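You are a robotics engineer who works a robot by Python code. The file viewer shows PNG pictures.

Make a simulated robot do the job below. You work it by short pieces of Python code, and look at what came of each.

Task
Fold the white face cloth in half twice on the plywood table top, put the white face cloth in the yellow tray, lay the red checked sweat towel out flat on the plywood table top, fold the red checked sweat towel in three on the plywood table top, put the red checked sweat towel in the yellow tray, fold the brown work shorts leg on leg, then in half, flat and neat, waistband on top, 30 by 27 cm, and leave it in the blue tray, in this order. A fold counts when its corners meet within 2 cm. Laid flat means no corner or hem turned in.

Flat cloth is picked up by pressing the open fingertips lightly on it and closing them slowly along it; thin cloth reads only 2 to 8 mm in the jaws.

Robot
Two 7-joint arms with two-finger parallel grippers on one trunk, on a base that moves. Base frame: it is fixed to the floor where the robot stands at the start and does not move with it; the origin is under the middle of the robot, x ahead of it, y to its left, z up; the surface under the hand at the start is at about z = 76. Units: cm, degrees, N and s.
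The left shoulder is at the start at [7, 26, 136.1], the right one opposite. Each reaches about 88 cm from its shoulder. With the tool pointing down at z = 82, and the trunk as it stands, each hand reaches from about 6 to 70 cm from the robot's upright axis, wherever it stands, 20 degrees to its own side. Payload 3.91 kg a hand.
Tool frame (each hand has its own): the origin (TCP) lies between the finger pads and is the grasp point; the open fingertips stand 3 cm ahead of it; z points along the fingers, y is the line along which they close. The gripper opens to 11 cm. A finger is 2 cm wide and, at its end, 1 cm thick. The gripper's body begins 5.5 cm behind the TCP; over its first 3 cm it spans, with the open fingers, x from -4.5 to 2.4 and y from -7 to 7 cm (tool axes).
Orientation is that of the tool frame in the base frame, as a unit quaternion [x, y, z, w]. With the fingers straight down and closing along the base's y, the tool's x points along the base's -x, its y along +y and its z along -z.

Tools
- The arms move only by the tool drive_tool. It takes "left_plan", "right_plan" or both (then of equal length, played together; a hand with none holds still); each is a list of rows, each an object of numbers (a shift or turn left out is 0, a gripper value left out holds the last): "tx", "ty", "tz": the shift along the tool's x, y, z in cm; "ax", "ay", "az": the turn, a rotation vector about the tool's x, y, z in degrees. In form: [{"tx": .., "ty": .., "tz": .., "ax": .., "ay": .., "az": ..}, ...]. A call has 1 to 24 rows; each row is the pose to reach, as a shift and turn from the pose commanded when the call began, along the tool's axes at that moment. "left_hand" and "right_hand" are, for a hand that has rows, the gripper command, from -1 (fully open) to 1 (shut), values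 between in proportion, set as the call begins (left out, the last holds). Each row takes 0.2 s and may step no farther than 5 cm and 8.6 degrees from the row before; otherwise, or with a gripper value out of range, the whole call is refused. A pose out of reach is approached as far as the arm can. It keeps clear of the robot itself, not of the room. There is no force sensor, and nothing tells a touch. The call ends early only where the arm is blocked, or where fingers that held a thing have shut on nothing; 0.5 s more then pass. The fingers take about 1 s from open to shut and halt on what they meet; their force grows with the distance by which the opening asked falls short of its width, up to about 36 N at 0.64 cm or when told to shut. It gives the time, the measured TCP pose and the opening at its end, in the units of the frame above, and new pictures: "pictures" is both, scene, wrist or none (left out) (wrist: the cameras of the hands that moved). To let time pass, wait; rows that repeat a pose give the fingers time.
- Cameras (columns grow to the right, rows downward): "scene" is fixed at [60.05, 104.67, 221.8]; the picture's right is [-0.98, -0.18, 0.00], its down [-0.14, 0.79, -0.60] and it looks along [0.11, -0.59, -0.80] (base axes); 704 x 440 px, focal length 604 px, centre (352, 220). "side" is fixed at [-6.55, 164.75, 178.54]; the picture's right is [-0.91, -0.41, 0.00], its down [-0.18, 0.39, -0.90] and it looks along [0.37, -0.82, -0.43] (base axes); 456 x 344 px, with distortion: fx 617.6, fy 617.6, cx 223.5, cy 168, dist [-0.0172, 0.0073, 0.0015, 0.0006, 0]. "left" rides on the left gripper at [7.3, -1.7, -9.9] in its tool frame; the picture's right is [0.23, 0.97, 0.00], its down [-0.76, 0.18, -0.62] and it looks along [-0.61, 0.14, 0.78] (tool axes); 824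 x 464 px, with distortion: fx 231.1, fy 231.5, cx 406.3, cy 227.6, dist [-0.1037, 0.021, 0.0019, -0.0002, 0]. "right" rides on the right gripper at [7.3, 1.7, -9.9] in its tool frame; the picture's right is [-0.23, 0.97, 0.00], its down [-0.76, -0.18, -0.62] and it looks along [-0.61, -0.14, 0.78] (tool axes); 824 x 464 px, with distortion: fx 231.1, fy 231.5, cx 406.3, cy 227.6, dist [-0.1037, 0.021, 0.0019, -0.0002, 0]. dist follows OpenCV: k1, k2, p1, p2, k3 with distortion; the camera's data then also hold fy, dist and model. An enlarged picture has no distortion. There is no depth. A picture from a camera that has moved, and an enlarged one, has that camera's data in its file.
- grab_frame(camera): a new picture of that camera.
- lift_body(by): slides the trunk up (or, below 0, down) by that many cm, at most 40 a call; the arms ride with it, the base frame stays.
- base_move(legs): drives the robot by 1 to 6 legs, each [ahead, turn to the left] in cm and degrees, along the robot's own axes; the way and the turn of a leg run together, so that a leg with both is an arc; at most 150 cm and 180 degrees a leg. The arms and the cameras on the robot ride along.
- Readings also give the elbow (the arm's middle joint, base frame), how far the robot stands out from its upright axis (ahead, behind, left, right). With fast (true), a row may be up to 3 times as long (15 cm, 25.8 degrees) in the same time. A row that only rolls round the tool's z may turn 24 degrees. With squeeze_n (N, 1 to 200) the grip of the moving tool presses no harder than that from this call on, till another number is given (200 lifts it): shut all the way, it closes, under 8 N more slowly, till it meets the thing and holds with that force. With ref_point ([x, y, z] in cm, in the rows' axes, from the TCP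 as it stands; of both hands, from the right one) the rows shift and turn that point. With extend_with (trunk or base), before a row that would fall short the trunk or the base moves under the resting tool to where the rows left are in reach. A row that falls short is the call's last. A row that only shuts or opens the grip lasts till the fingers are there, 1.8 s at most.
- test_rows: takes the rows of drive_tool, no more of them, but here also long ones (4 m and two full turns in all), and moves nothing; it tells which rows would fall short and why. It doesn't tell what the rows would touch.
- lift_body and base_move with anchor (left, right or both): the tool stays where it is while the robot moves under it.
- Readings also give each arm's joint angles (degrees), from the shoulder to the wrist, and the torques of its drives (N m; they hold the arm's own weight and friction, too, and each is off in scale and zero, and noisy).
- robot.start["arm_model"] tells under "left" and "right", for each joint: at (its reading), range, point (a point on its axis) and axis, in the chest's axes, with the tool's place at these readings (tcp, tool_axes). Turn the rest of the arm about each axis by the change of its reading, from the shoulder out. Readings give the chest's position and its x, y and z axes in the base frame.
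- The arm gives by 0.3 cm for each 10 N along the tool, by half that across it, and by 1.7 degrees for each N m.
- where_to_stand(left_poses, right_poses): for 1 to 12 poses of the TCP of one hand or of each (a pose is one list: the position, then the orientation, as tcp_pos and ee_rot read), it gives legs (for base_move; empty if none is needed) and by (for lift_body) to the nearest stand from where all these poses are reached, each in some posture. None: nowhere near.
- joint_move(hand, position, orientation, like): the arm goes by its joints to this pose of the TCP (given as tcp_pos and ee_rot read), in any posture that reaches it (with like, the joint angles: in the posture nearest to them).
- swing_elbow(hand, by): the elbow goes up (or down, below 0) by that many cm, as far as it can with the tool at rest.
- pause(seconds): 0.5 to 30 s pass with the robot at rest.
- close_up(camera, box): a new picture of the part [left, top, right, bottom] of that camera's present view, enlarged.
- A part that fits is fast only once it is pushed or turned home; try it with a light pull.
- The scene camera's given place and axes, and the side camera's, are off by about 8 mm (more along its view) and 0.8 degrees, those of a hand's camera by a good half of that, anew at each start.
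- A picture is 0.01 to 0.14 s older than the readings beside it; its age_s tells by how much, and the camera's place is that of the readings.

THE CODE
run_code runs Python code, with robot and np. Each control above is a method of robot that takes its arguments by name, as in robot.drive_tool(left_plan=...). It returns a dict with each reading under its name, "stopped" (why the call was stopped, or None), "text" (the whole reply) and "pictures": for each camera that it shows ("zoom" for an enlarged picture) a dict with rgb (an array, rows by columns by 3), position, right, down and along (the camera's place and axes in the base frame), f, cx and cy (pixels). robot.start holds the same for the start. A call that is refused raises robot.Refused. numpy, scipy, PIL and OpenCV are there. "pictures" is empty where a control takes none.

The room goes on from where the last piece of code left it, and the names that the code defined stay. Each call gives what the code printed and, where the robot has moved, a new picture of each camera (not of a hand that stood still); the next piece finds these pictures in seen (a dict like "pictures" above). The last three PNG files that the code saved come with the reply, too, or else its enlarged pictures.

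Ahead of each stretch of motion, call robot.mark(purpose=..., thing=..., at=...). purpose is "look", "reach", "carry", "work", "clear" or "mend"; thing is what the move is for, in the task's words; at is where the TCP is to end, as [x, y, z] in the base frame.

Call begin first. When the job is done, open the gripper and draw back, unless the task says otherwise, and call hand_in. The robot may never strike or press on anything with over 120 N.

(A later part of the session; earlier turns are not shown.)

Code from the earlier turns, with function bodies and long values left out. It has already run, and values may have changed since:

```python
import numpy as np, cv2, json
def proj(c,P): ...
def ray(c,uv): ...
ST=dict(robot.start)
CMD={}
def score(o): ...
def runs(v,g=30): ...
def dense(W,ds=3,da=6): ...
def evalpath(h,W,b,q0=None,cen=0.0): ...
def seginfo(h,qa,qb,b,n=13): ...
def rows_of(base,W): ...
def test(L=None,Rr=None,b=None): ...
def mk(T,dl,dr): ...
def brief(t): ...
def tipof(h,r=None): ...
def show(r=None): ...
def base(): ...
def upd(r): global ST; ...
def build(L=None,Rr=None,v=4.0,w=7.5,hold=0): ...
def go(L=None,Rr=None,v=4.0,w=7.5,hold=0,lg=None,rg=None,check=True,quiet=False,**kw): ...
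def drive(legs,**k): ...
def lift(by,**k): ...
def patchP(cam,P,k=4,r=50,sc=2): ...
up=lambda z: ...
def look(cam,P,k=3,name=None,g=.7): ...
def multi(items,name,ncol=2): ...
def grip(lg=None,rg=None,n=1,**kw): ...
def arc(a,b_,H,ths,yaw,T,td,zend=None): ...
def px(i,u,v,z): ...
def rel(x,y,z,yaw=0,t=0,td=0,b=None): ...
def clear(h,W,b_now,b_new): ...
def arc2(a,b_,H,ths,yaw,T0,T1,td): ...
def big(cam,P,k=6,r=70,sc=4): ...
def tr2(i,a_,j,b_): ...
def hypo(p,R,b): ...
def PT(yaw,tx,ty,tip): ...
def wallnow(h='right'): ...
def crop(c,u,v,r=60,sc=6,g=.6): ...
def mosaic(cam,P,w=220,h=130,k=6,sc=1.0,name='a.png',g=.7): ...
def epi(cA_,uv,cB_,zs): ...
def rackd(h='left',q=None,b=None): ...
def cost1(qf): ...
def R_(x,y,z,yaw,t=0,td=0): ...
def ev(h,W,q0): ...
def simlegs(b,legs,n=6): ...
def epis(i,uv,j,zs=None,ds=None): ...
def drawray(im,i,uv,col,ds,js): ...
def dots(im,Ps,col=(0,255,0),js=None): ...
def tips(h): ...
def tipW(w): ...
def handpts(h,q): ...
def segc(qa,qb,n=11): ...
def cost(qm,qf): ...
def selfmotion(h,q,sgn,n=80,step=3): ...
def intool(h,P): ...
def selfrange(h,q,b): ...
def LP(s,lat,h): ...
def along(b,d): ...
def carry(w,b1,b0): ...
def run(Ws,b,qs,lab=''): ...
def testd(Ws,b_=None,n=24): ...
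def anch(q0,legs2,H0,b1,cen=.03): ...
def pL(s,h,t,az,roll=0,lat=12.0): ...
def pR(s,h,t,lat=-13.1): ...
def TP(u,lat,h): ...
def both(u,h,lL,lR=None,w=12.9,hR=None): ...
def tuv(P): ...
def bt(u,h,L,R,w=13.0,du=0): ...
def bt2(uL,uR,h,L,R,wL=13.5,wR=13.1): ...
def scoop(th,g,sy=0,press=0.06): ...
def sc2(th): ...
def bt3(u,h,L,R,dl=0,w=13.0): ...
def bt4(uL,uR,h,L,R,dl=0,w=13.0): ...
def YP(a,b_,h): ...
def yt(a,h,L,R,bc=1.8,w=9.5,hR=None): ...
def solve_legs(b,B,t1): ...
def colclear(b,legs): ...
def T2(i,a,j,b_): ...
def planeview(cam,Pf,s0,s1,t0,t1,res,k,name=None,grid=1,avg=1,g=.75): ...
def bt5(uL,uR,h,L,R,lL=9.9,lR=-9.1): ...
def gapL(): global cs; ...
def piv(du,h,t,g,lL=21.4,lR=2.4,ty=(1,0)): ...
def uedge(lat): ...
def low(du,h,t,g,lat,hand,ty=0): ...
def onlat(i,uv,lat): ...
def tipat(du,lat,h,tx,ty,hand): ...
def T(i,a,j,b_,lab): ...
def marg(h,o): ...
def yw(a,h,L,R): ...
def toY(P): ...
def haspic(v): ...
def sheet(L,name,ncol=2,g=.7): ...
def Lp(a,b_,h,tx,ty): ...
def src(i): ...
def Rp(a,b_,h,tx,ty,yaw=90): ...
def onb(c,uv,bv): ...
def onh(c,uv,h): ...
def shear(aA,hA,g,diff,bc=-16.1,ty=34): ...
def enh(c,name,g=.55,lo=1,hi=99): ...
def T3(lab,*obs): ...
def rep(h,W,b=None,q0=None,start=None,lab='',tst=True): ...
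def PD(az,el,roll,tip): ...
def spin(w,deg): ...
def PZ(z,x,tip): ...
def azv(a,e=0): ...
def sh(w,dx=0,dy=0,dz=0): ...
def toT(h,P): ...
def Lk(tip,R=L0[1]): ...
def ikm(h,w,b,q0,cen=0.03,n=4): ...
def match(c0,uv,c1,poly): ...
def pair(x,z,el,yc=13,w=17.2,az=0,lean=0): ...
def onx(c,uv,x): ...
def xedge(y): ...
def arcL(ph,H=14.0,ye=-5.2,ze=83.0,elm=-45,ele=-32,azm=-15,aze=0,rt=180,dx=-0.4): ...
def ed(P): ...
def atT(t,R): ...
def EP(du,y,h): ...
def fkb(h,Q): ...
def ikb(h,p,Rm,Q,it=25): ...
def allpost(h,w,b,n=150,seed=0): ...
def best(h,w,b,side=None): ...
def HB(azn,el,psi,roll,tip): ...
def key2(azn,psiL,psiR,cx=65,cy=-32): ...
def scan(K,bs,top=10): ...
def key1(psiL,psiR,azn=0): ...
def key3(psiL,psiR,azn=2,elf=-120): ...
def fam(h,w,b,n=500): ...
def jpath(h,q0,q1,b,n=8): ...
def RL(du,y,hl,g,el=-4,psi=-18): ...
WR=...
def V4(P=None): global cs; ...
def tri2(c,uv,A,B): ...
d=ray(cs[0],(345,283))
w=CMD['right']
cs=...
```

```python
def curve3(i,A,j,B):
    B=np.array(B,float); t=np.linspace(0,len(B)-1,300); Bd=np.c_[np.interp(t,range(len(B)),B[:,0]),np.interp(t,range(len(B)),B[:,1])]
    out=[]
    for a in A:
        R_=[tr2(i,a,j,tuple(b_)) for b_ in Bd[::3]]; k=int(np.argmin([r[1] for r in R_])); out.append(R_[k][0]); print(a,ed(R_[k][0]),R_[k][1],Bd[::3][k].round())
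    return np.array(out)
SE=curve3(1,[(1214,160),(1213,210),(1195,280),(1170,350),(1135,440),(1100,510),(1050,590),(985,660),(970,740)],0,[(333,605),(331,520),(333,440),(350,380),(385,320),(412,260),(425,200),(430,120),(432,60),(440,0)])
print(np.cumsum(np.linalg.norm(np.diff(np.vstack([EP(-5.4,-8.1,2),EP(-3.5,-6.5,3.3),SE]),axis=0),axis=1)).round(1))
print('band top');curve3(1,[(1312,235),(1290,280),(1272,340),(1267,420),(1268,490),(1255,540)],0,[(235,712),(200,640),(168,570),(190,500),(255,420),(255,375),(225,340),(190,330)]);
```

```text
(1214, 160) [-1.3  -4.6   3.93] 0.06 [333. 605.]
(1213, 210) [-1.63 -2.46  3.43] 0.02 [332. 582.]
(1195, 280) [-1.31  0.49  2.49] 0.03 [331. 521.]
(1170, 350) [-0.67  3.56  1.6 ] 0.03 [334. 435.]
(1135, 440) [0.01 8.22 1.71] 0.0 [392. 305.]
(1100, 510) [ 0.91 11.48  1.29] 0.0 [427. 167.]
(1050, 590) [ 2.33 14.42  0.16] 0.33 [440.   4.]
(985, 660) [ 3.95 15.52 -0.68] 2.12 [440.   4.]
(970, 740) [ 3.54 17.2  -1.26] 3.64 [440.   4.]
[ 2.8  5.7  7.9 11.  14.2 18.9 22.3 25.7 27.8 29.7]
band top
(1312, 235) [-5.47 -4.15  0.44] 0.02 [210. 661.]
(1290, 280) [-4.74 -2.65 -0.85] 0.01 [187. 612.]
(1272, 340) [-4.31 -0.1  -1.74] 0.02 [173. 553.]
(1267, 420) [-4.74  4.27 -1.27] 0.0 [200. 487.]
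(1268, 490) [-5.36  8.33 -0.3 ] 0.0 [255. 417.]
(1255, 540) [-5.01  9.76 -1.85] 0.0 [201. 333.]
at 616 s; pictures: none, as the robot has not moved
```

```python
G=5.8
Lp0=PD(-12,-70,90,EP(-0.1,1.2,1.75))
WL=[PD(-18,-35,90,EP(-7,9,6)),PD(-13,-62,90,EP(-2.5,3,6.5)),sh(Lp0,0,0,-2.5),Lp0]
WR=[RL(-2.1,-6.5,-0.9,G),RL(-1.7,-6.6,-0.8,G),RL(-1.4,-6.7,-0.7,G),RL(-1.4,-6.7,-0.7,G)]
WC=[PD(-12,-68,70,EP(1.5,0.5,4)),PD(-12,-64,35,EP(4,-2.5,5.3)),PD(-12,-60,5,EP(6,-6,5)),PD(-12,-60,0,EP(7.5,-6.5,4.5))]
q1=run([(CMD['left'],CMD['right'])]+list(zip(WL+WC,WR+[WR[-1]]*4)),base(),[ST['left_joint angles'],ST['right_joint angles']])
print(testd(list(zip(WL+WC,WR+[WR[-1]]*4))))
```

```text
l (0.0, 8, 46, 6) [  45  -15  -55   57  -25  -71 -111] el [ 64.  21. 105.] rack 53.3
 r (0.0, 18, 36, 9) [ -1  -4 -44  78  60   4 -85] el [ 40. -14.  92.] rack 
left hand would fall short: row 9 (row 9: the arm would meet the robot's body; short by 0.9 cm and 2.0 degrees; another posture of the arm reaches the last pose; with extend_with the robot looks for a place from which the rows are in reach)
at 616 s; pictures: scene, side
```

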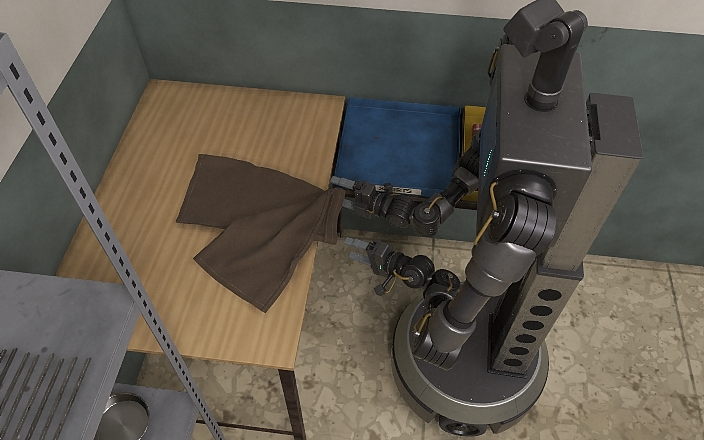

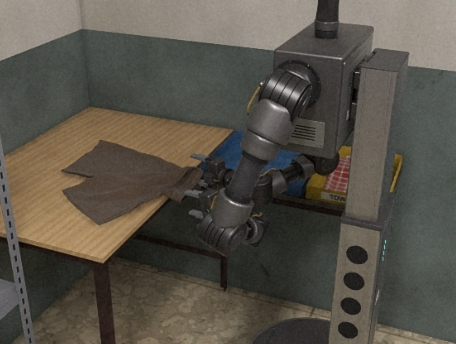

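```python
def LS(lean_x,lean_y,yaw,tip):
    """left tool: body leans lean_x toward -x and lean_y toward +y; camera toward azimuth yaw"""
    z=np.array([np.tan(np.radians(lean_x)),-np.tan(np.radians(lean_y)),-1.]); a=np.radians(yaw)
    return PZ(z,[np.cos(a),np.sin(a),0],tip)
for ly in(15,25):
    Lp0=LS(22,ly,78,EP(-0.1,1.2,1.75))
    WL=[PD(-28,-35,90,EP(-7,9,6)),LS(28,ly+5,75,EP(-2.5,4,6.5)),sh(Lp0,0,0,-2.5),Lp0]
    WC=[LS(24,ly+2,58,EP(1.5,0.5,4)),LS(26,ly+4,30,EP(4,-2.5,5.3)),LS(28,ly+6,10,EP(6,-6,5)),LS(28,ly+6,5,EP(7.5,-6.5,4.5))]
    q1=run([(CMD['left'],CMD['right'])]+list(zip(WL+WC,WR+[WR[-1]]*4)),base(),[ST['left_joint angles'],ST['right_joint angles']])
    print(testd(list(zip(WL,WR)))[:160]); print(testd(list(zip(WL+WC,WR+[WR[-1]]*4)))[:160])
```

```text
l (0.0, 13, 48, 7) [ 51  -7 -62  60 -42 -51 -63] el [ 67.  26. 107.] rack 48.1
 r (0.0, 18, 36, 9) [ -1  -4 -44  78  60   4 -85] el [ 40. -14.  92.] rack 
every row is in reach
every row is in reach
 l (0.0, 17, 50, 14) [ 57  -1 -77  63 -38 -32 -47] el [ 70.  29. 109.] rack 43.4
 r (0.0, 18, 36, 9) [ -1  -4 -44  78  60   4 -85] el [ 40. -14.  92.] rack 
every row is in reach
every row is in reach
at 616 s; pictures: scene, side
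```

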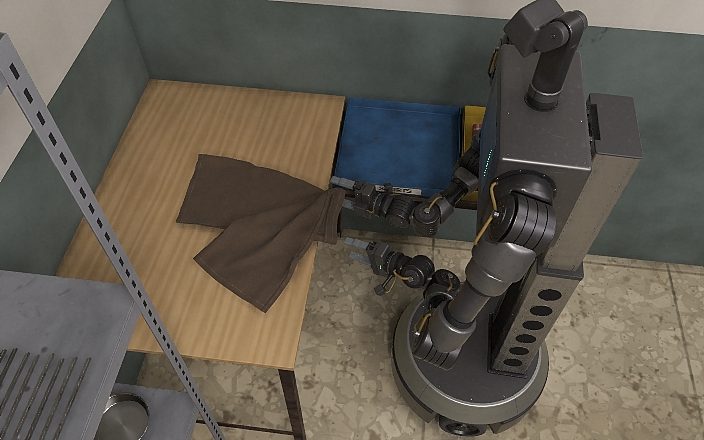

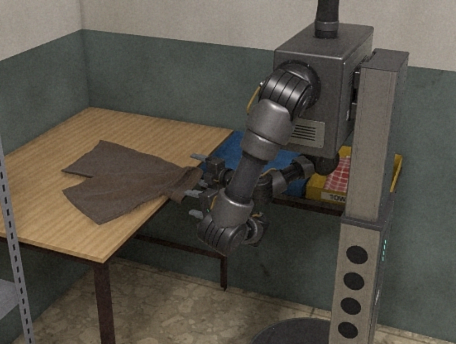

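```python
ly=18
Lp0=LS(22,ly,78,EP(-0.1,1.2,1.8))
WL=[PD(-28,-35,90,EP(-7,9,6)),LS(28,ly+5,75,EP(-2.5,4,6.5)),sh(Lp0,0,0,-2.2)]
robot.mark(purpose='reach',thing='brown work shorts',at=[float(x) for x in Lp0[0]])
go(WL,WR[:3],v=[3,3,1.5],w=8,lg=4.2,rg=G)
cs=[mosaic('left',EP(-1,0,2),w=150,h=130,k=6,sc=0.8,name=None),mosaic('right',EP(-3,-6.5,1),w=150,h=130,k=6,sc=.8,name=None),mosaic('scene',EP(-1,0,1),w=60,h=52,k=6,sc=2,name=None),mosaic('side',EP(-1,0,1),w=60,h=52,k=6,sc=2,name=None)]
for c in cs: c['rgb']=enh(c,None,g=.6)
sheet(cs,'a.png',g=.8);
```

```text
l tip [83.84  1.88 83.78] err [0.   0.05 0.02] [-0.1 -0.3  0.1] gap 4.22 q [ 27  -6 -29  86 -66 -77  -6] el [57.2, 27.4, 97.1]
r tip [83.82 -6.63 82.18] err [-0.02  0.07 -0.01] [ 0.1  0.1 -0.3] gap 5.78 q [  2  -1 -51  76  67   0 -81] el [41.4, -15.9, 91.6]
t 618.2 base (30.8, 6.7, 0.3, -6.9) stopped None
at 618 s; pictures: scene, right, left, side, a.png
```

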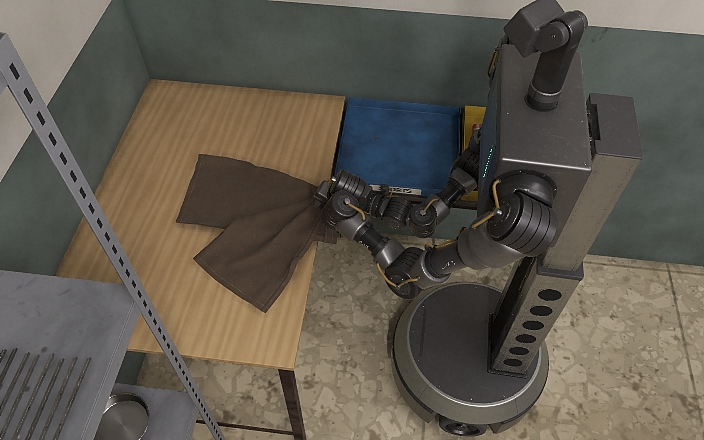

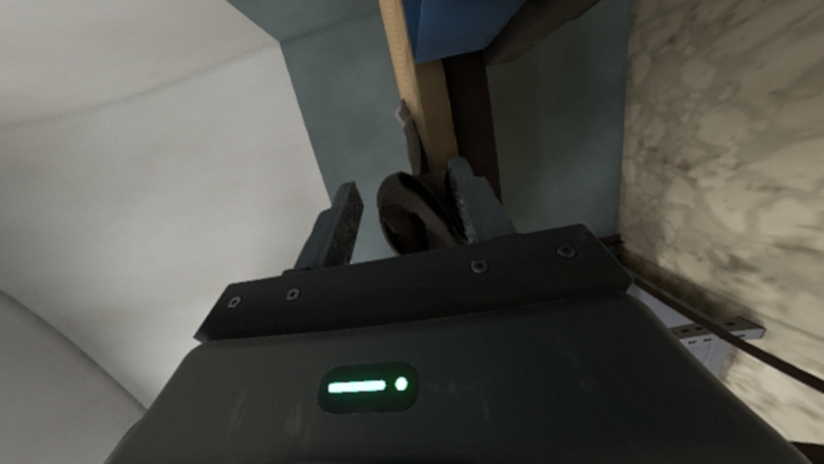

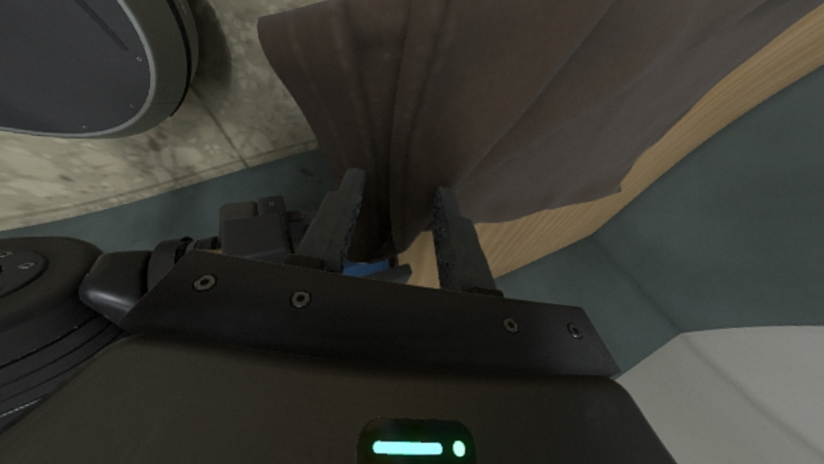

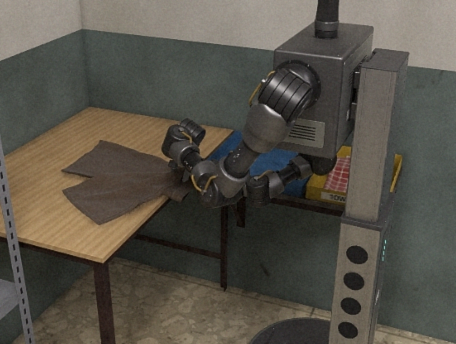

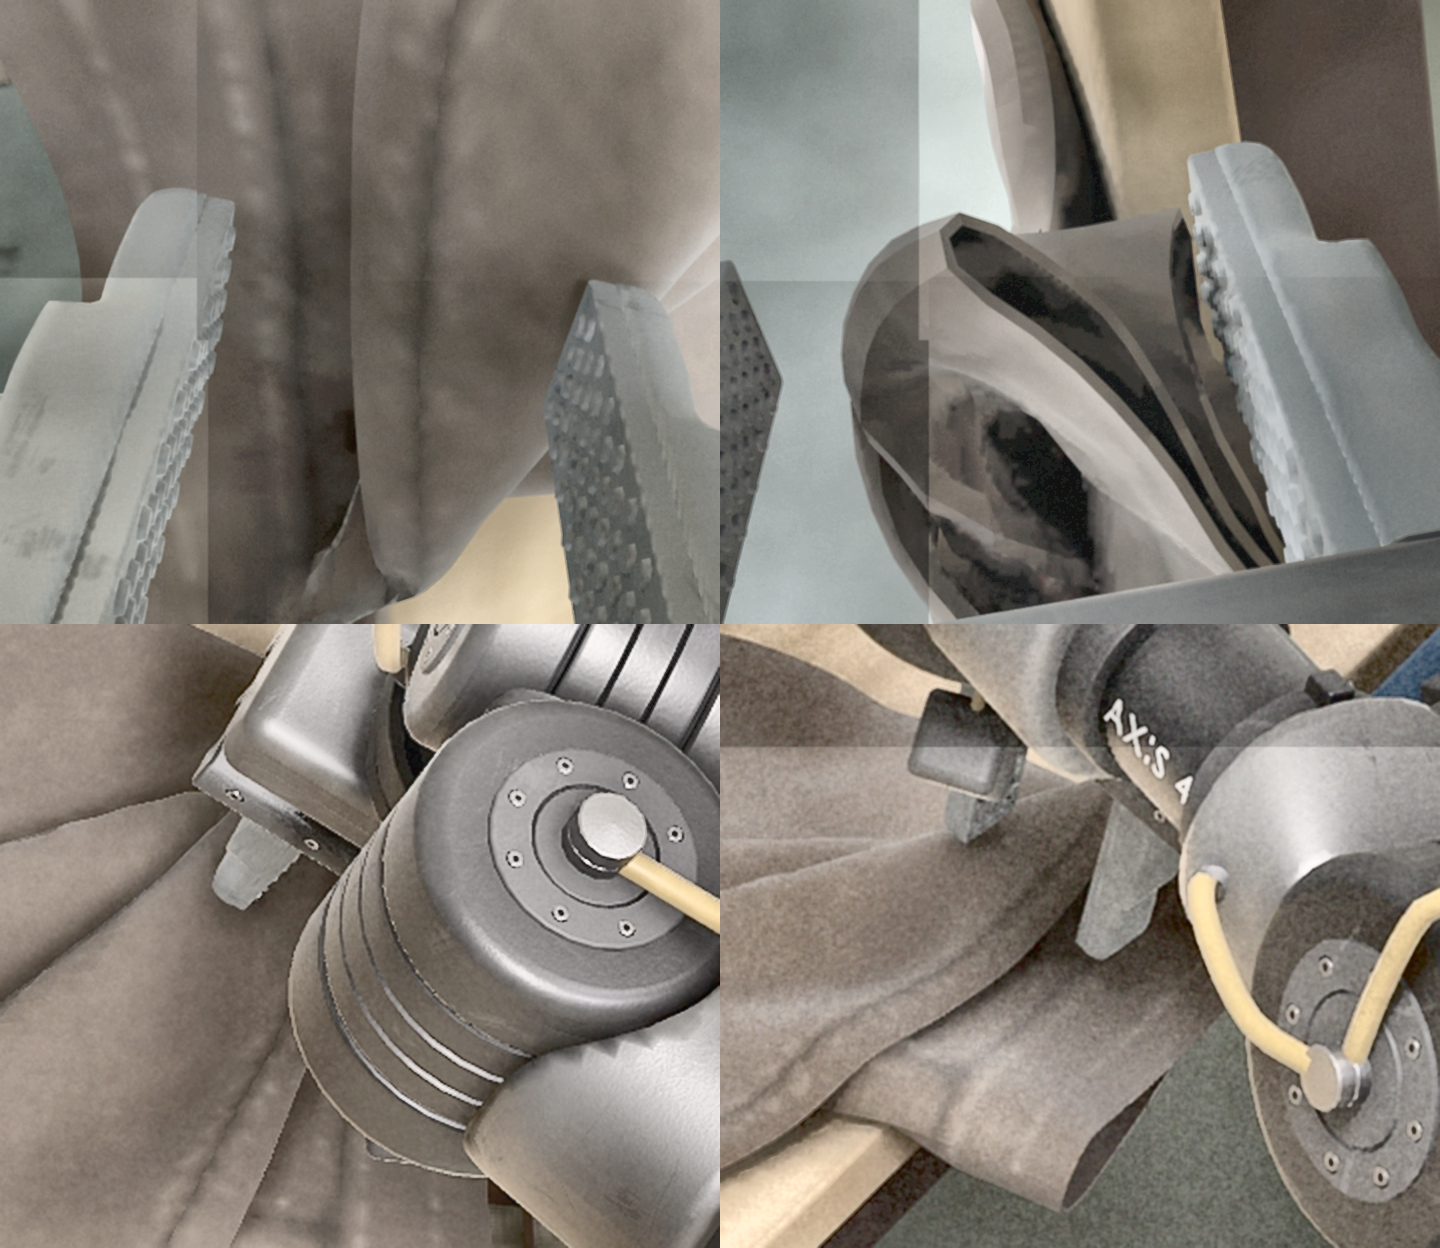

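```python
E2=curve3(3,[(1080,905),(1040,945),(990,985)],0,[(365,520),(355,400),(351,280),(353,140),(362,0)])
print([toT('left',p) for p in E2])
print((proj(cs[0],SE[1:4])).round())
rep('left',[Lp0])
```

```text
(1080, 905) [-1.17  0.31  2.17] 0.01 [352. 308.]
(1040, 945) [-0.91  2.38  1.83] 0.0 [352. 178.]
(990, 985) [-0.53  4.72  1.61] 0.04 [362.   4.]
[array([-1.21, -0.59,  4.76]), array([ 0.85, -0.97,  4.52]), array([ 3.17, -1.26,  4.14])]
[[362. 490.]
 [349. 318.]
 [359.  88.]]
 l (0.0, 17, 56, 9) [ 30  -3 -37  82 -57 -71  -8] el [58. 29. 98.] rack 47.8 every row is in reach
at 618 s; pictures: scene, side
```

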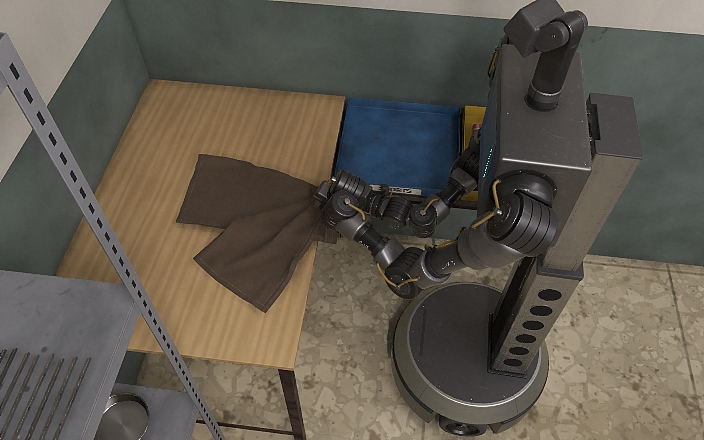

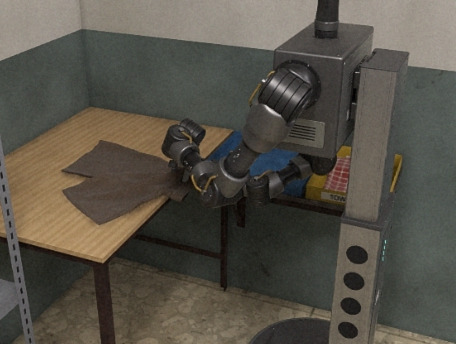

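```python
def LN(du,y,h,g,lx=34,ly=18):
    R=LS(lx,ly,78,[0,0,0])[1]; ey=R.apply([0,1,0]); ey=ey*np.sign(ey[0]); return atT(EP(du,y,h)+ey*g/2,R)
WL=[LN(-2.0,1.4,1.25,4.2,lx=30),LN(-0.9,1.2,1.3,4.2)]
rep('left',WL); print(ed(tipW(WL[-1])))
go(WL,None,v=[1.0,0.6],w=4)
grip(0,None,squeeze_n=12)
cs=[mosaic('left',tipof('left'),w=150,h=130,k=6,sc=0.8,name=None),mosaic('right',EP(-3,-6.5,1),w=150,h=130,k=6,sc=.8,name=None),mosaic('scene',EP(-1,0,1),w=60,h=52,k=6,sc=2,name=None),mosaic('side',EP(-1,0,1),w=60,h=52,k=6,sc=2,name=None)]
for c in cs: c['rgb']=enh(c,None,g=.6)
sheet(cs,'a.png',g=.8);
```

```text
l (0.0, 17, 55, 9) [ 35   6 -61  89 -31 -68  -9] el [61. 34. 99.] rack 47.8 every row is in reach
[0.75 0.85 2.54]
l tip [85.43  0.87 82.52] err [-0.05  0.01 -0.02] [ 0.1 -0.1  0.2] gap 4.22 q [ 35   6 -61  89 -30 -68  -9] el [60.7, 34.0, 99.1]
r tip [83.85 -6.68 82.14] err [ 0.01  0.02 -0.05] [ 0.1  0.1 -0.3] gap 5.78 q [  2  -1 -51  76  67   0 -80] el [41.4, -15.9, 91.6]
t 619.6 base (30.8, 6.7, 0.3, -6.9) stopped None
l tip [85.49  0.9  82.57] err [0.01 0.04 0.03] [ 0.1 -0.1  0.2] gap 0.27 q [ 35   6 -61  89 -31 -68  -9] el [60.6, 33.9, 99.1]
r tip [83.84 -6.68 82.15] err [-0.    0.02 -0.04] [ 0.1  0.1 -0.3] gap 5.78 q [  2  -1 -51  76  67   0 -80] el [41.4, -15.9, 91.6]
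t 623.1 base (30.8, 6.7, 0.3, -6.9) stopped None
at 623 s; pictures: scene, left, side, a.png
```

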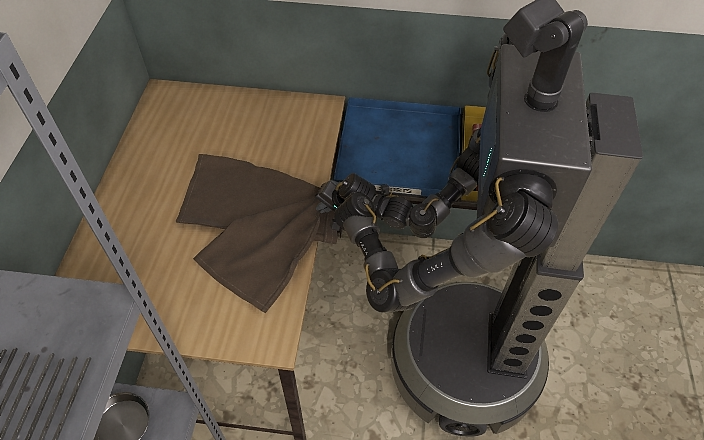

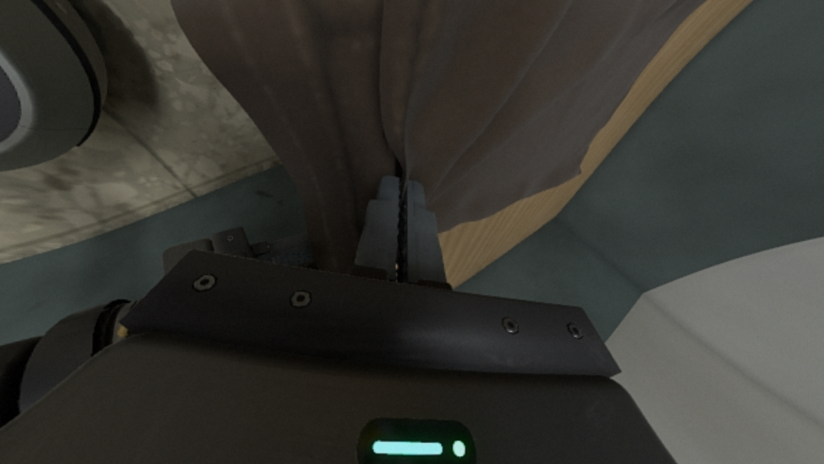

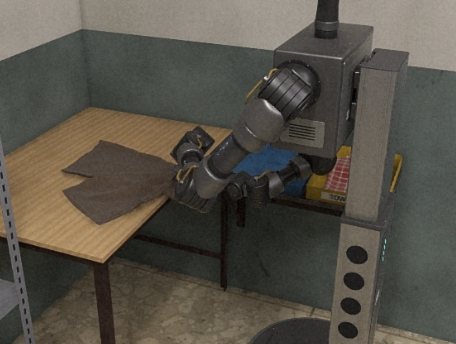

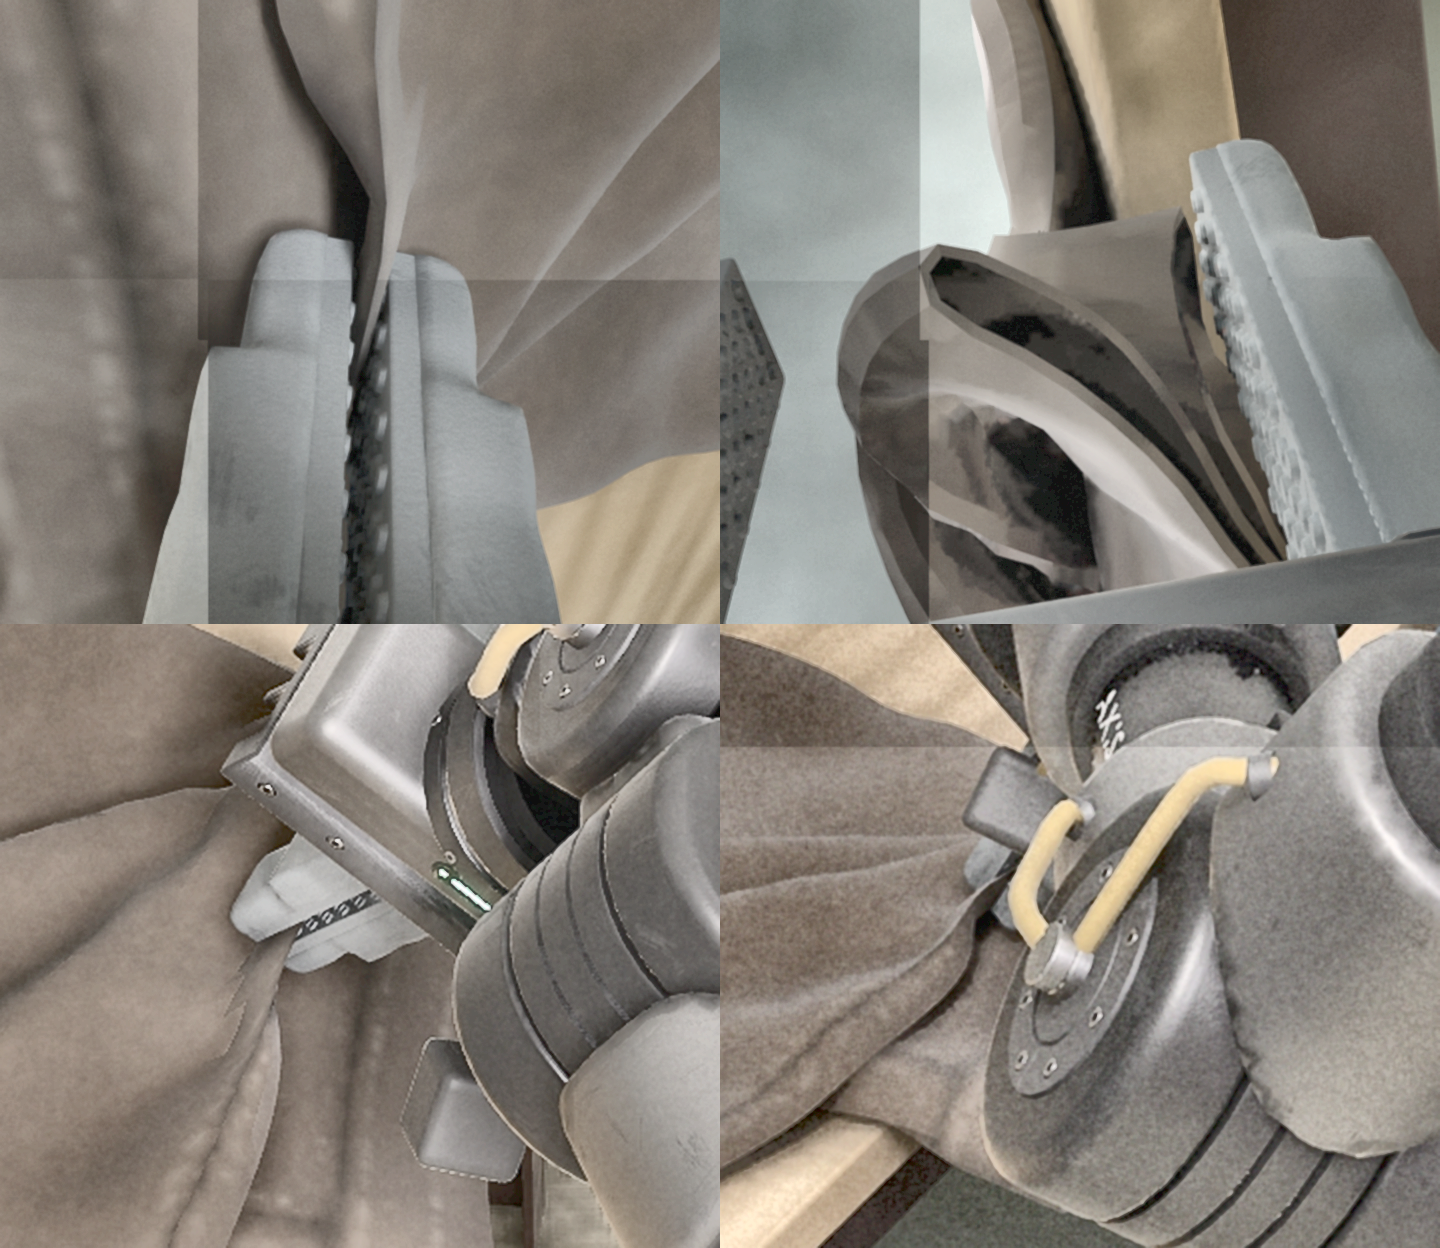

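```python
WC=[LS(30,20,60,EP(2.2,0,4.2)),LS(28,22,35,EP(4.2,-2.5,5.3)),LS(28,22,12,EP(5.3,-5.5,5.2))]
rep('left',WC)
robot.mark(purpose='work',thing='brown work shorts',at=[float(x) for x in WC[-1][0]])
go(WC,None,v=1.3,w=6)
def V5():
    global cs
    cs=[mosaic('left',EP(0,-5,2),w=230,h=200,k=4,sc=0.78,name=None),mosaic('right',EP(-3,-7,0.5),w=120,h=104,k=6,sc=1,name=None),mosaic('scene',EP(0,-3,1),w=60,h=52,k=6,sc=2,name=None),mosaic('side',EP(0,-3,1),w=60,h=52,k=6,sc=2,name=None)]
    for c in cs: c['rgb']=enh(c,None,g=.6)
    sheet(cs,'a.png',g=.8)
V5()
```

```text
l (0.0, 20, 49, 13) [ 54  -3 -71  68 -48 -48 -40] el [ 69.  28. 108.] rack 45.6 every row is in reach
l tip [90.29 -5.5  85.26] err [-0.01  0.01  0.06] [-0.4 -0.1  0.2] gap 0.27 q [ 53  -3 -68  69 -48 -49 -42] el [68.4, 28.3, 107.5]
r tip [83.84 -6.71 82.13] err [-0.   -0.01 -0.06] [ 0.1  0.1 -0.3] gap 5.78 q [  2  -1 -51  76  67   0 -80] el [41.4, -15.9, 91.6]
t 625.6 base (30.8, 6.7, 0.3, -6.9) stopped None
at 626 s; pictures: scene, left, side, a.png
```

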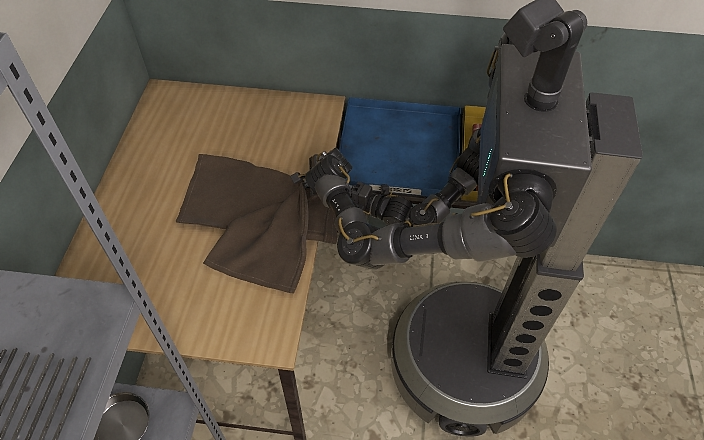

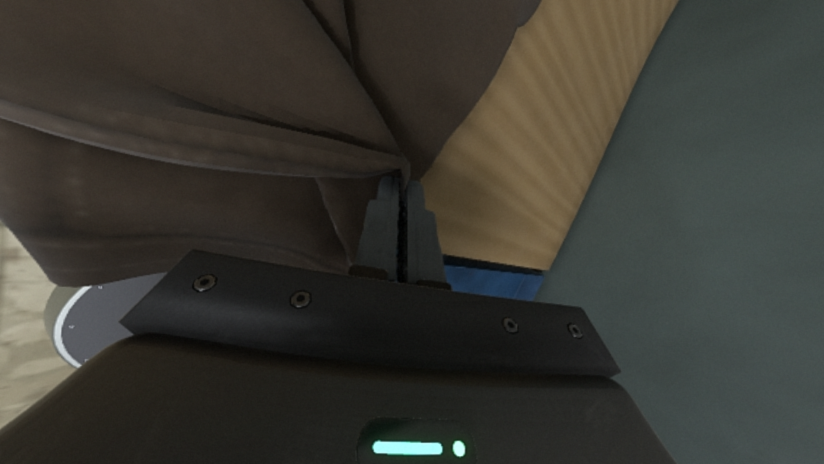

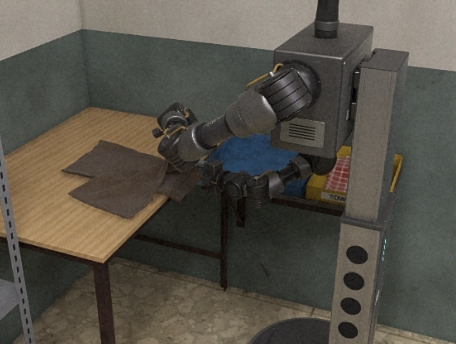

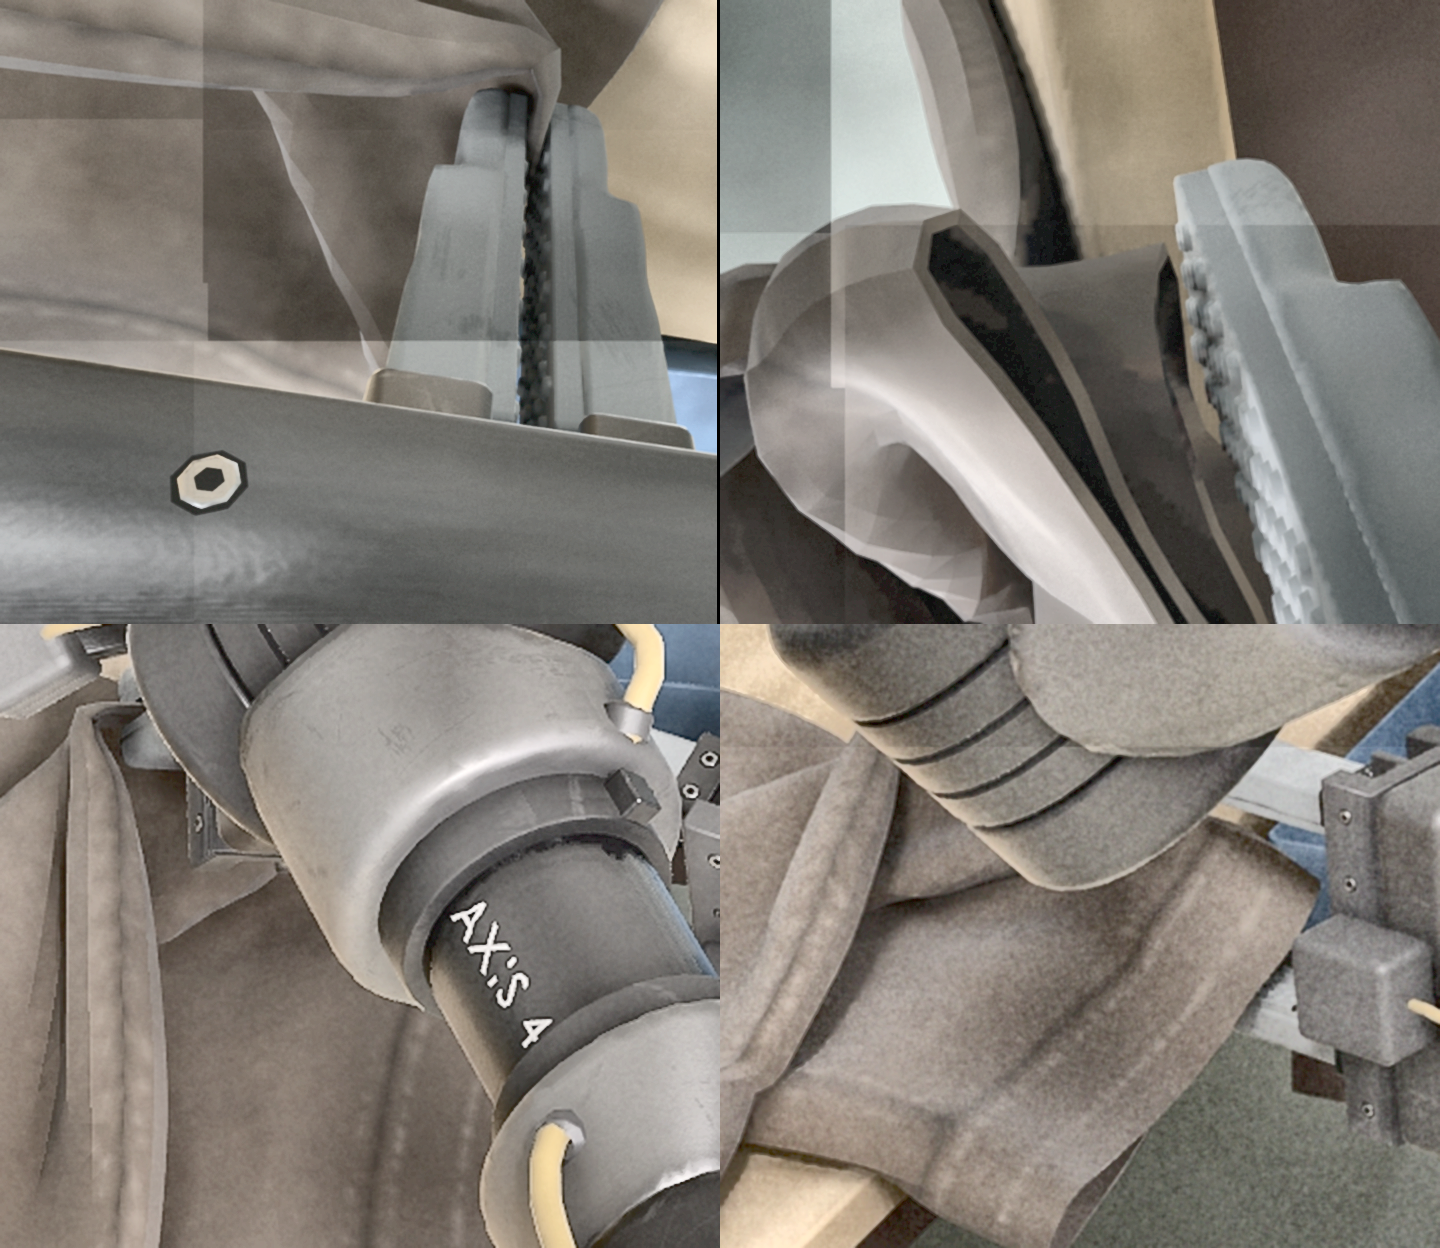

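```python
F1=curve3(3,[(995,876),(940,892),(880,907)],0,[(375,365),(340,280),(300,180),(260,95)])
F2=curve3(2,[(280,872),(220,908),(165,943)],0,[(375,365),(340,280),(300,180),(260,95)])
print('corner',*[(ed(P),e) for P,e in[tr2(1,(957,210),3,(1318,882))]])
cs=[mosaic('left',EP(5,0,2),w=330,h=240,k=3,sc=0.8,name=None),mosaic('scene',EP(8,2,1),w=110,h=100,k=6,sc=1.0,name=None),mosaic('side',EP(6,0,1),w=90,h=70,k=6,sc=1.4,name=None),mosaic('right',EP(-1,-5,2),w=170,h=130,k=6,sc=.75,name=None)]
for c in cs: c['rgb']=enh(c,None,g=.6)
sheet(cs,'a.png',g=.8);
```

```text
(995, 876) [ 2.61 -2.7   2.51] 0.01 [305. 193.]
(940, 892) [ 3.89 -1.65  2.22] 0.01 [270. 117.]
(880, 907) [ 4.77 -0.95  2.09] 0.67 [261.  97.]
(280, 872) [ 1.98 -3.13  2.94] 0.01 [321. 233.]
(220, 908) [ 3.34 -2.08  2.54] 0.01 [287. 153.]
(165, 943) [ 4.4  -1.25  2.11] 0.21 [261.  97.]
corner (array([-5.24, -8.41,  1.38]), 0.02)
at 626 s; pictures: a.png
```

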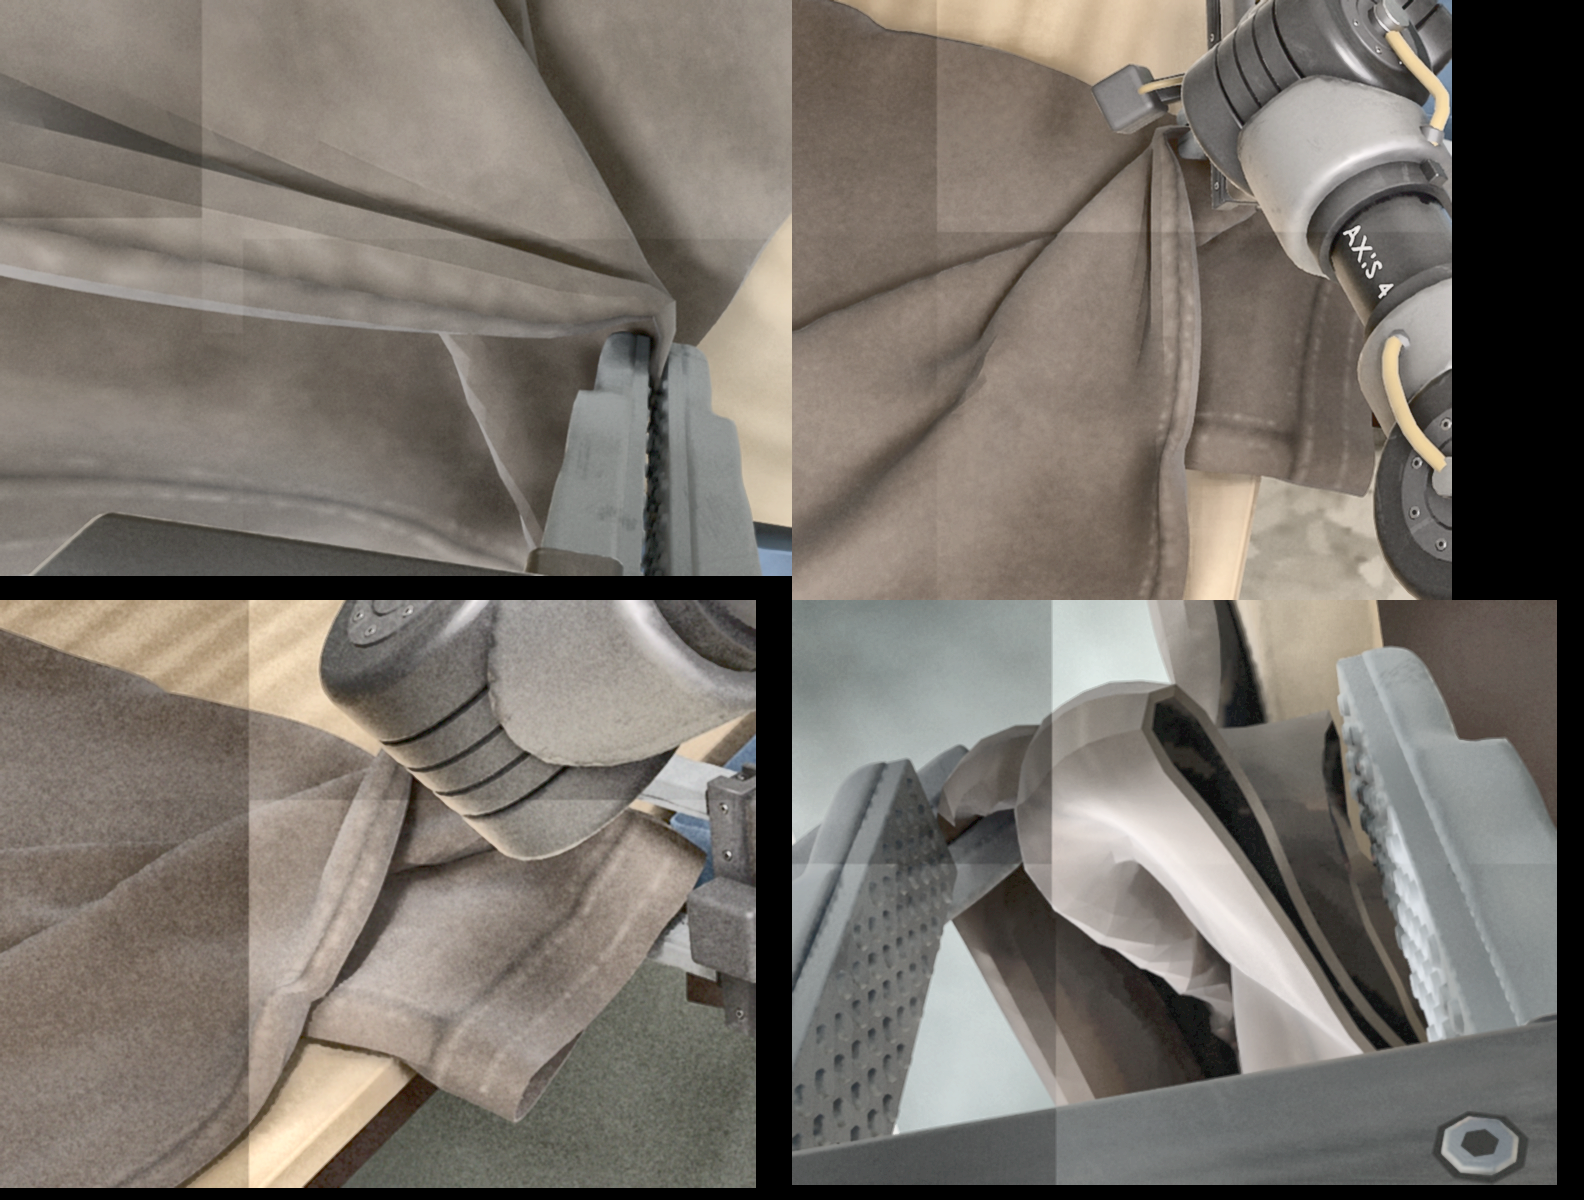

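```python
WC=[LS(29,24,8,EP(6.3,-7.0,5.2)),LS(30,25,5,EP(7.3,-8.0,5.0))]
rep('left',WC)
go(WC,None,v=0.9,w=5)
def V6():
    global cs
    cs=[mosaic('right',EP(-3,-7,1),w=150,h=120,k=6,sc=.85,name=None),mosaic('left',EP(4,-5,2),w=330,h=240,k=3,sc=0.77,name=None),mosaic('scene',EP(0,-3,1),w=64,h=52,k=6,sc=2,name=None),mosaic('side',EP(-1,-4,1),w=50,h=40,k=6,sc=2.5,name=None)]
    for c in cs: c['rgb']=enh(c,None,g=.6)
    sheet(cs,'a.png',g=.8)
V6()
```

```text
l (0.0, 17, 47, 15) [ 56  -6 -73  61 -40 -43 -51] el [ 69.  26. 109.] rack 46.0 every row is in reach
l tip [92.35 -7.92 85.08] err [-0.06  0.09  0.07] [-0.2 -0.2  0.1] gap 0.27 q [ 56  -5 -73  62 -40 -43 -51] el [69.0, 26.4, 108.9]
r tip [83.84 -6.68 82.15] err [-0.    0.02 -0.04] [ 0.1  0.1 -0.3] gap 5.78 q [  2  -1 -51  76  67   0 -80] el [41.4, -15.9, 91.6]
t 626.8 base (30.8, 6.7, 0.3, -6.9) stopped None
at 627 s; pictures: scene, left, side, a.png
```

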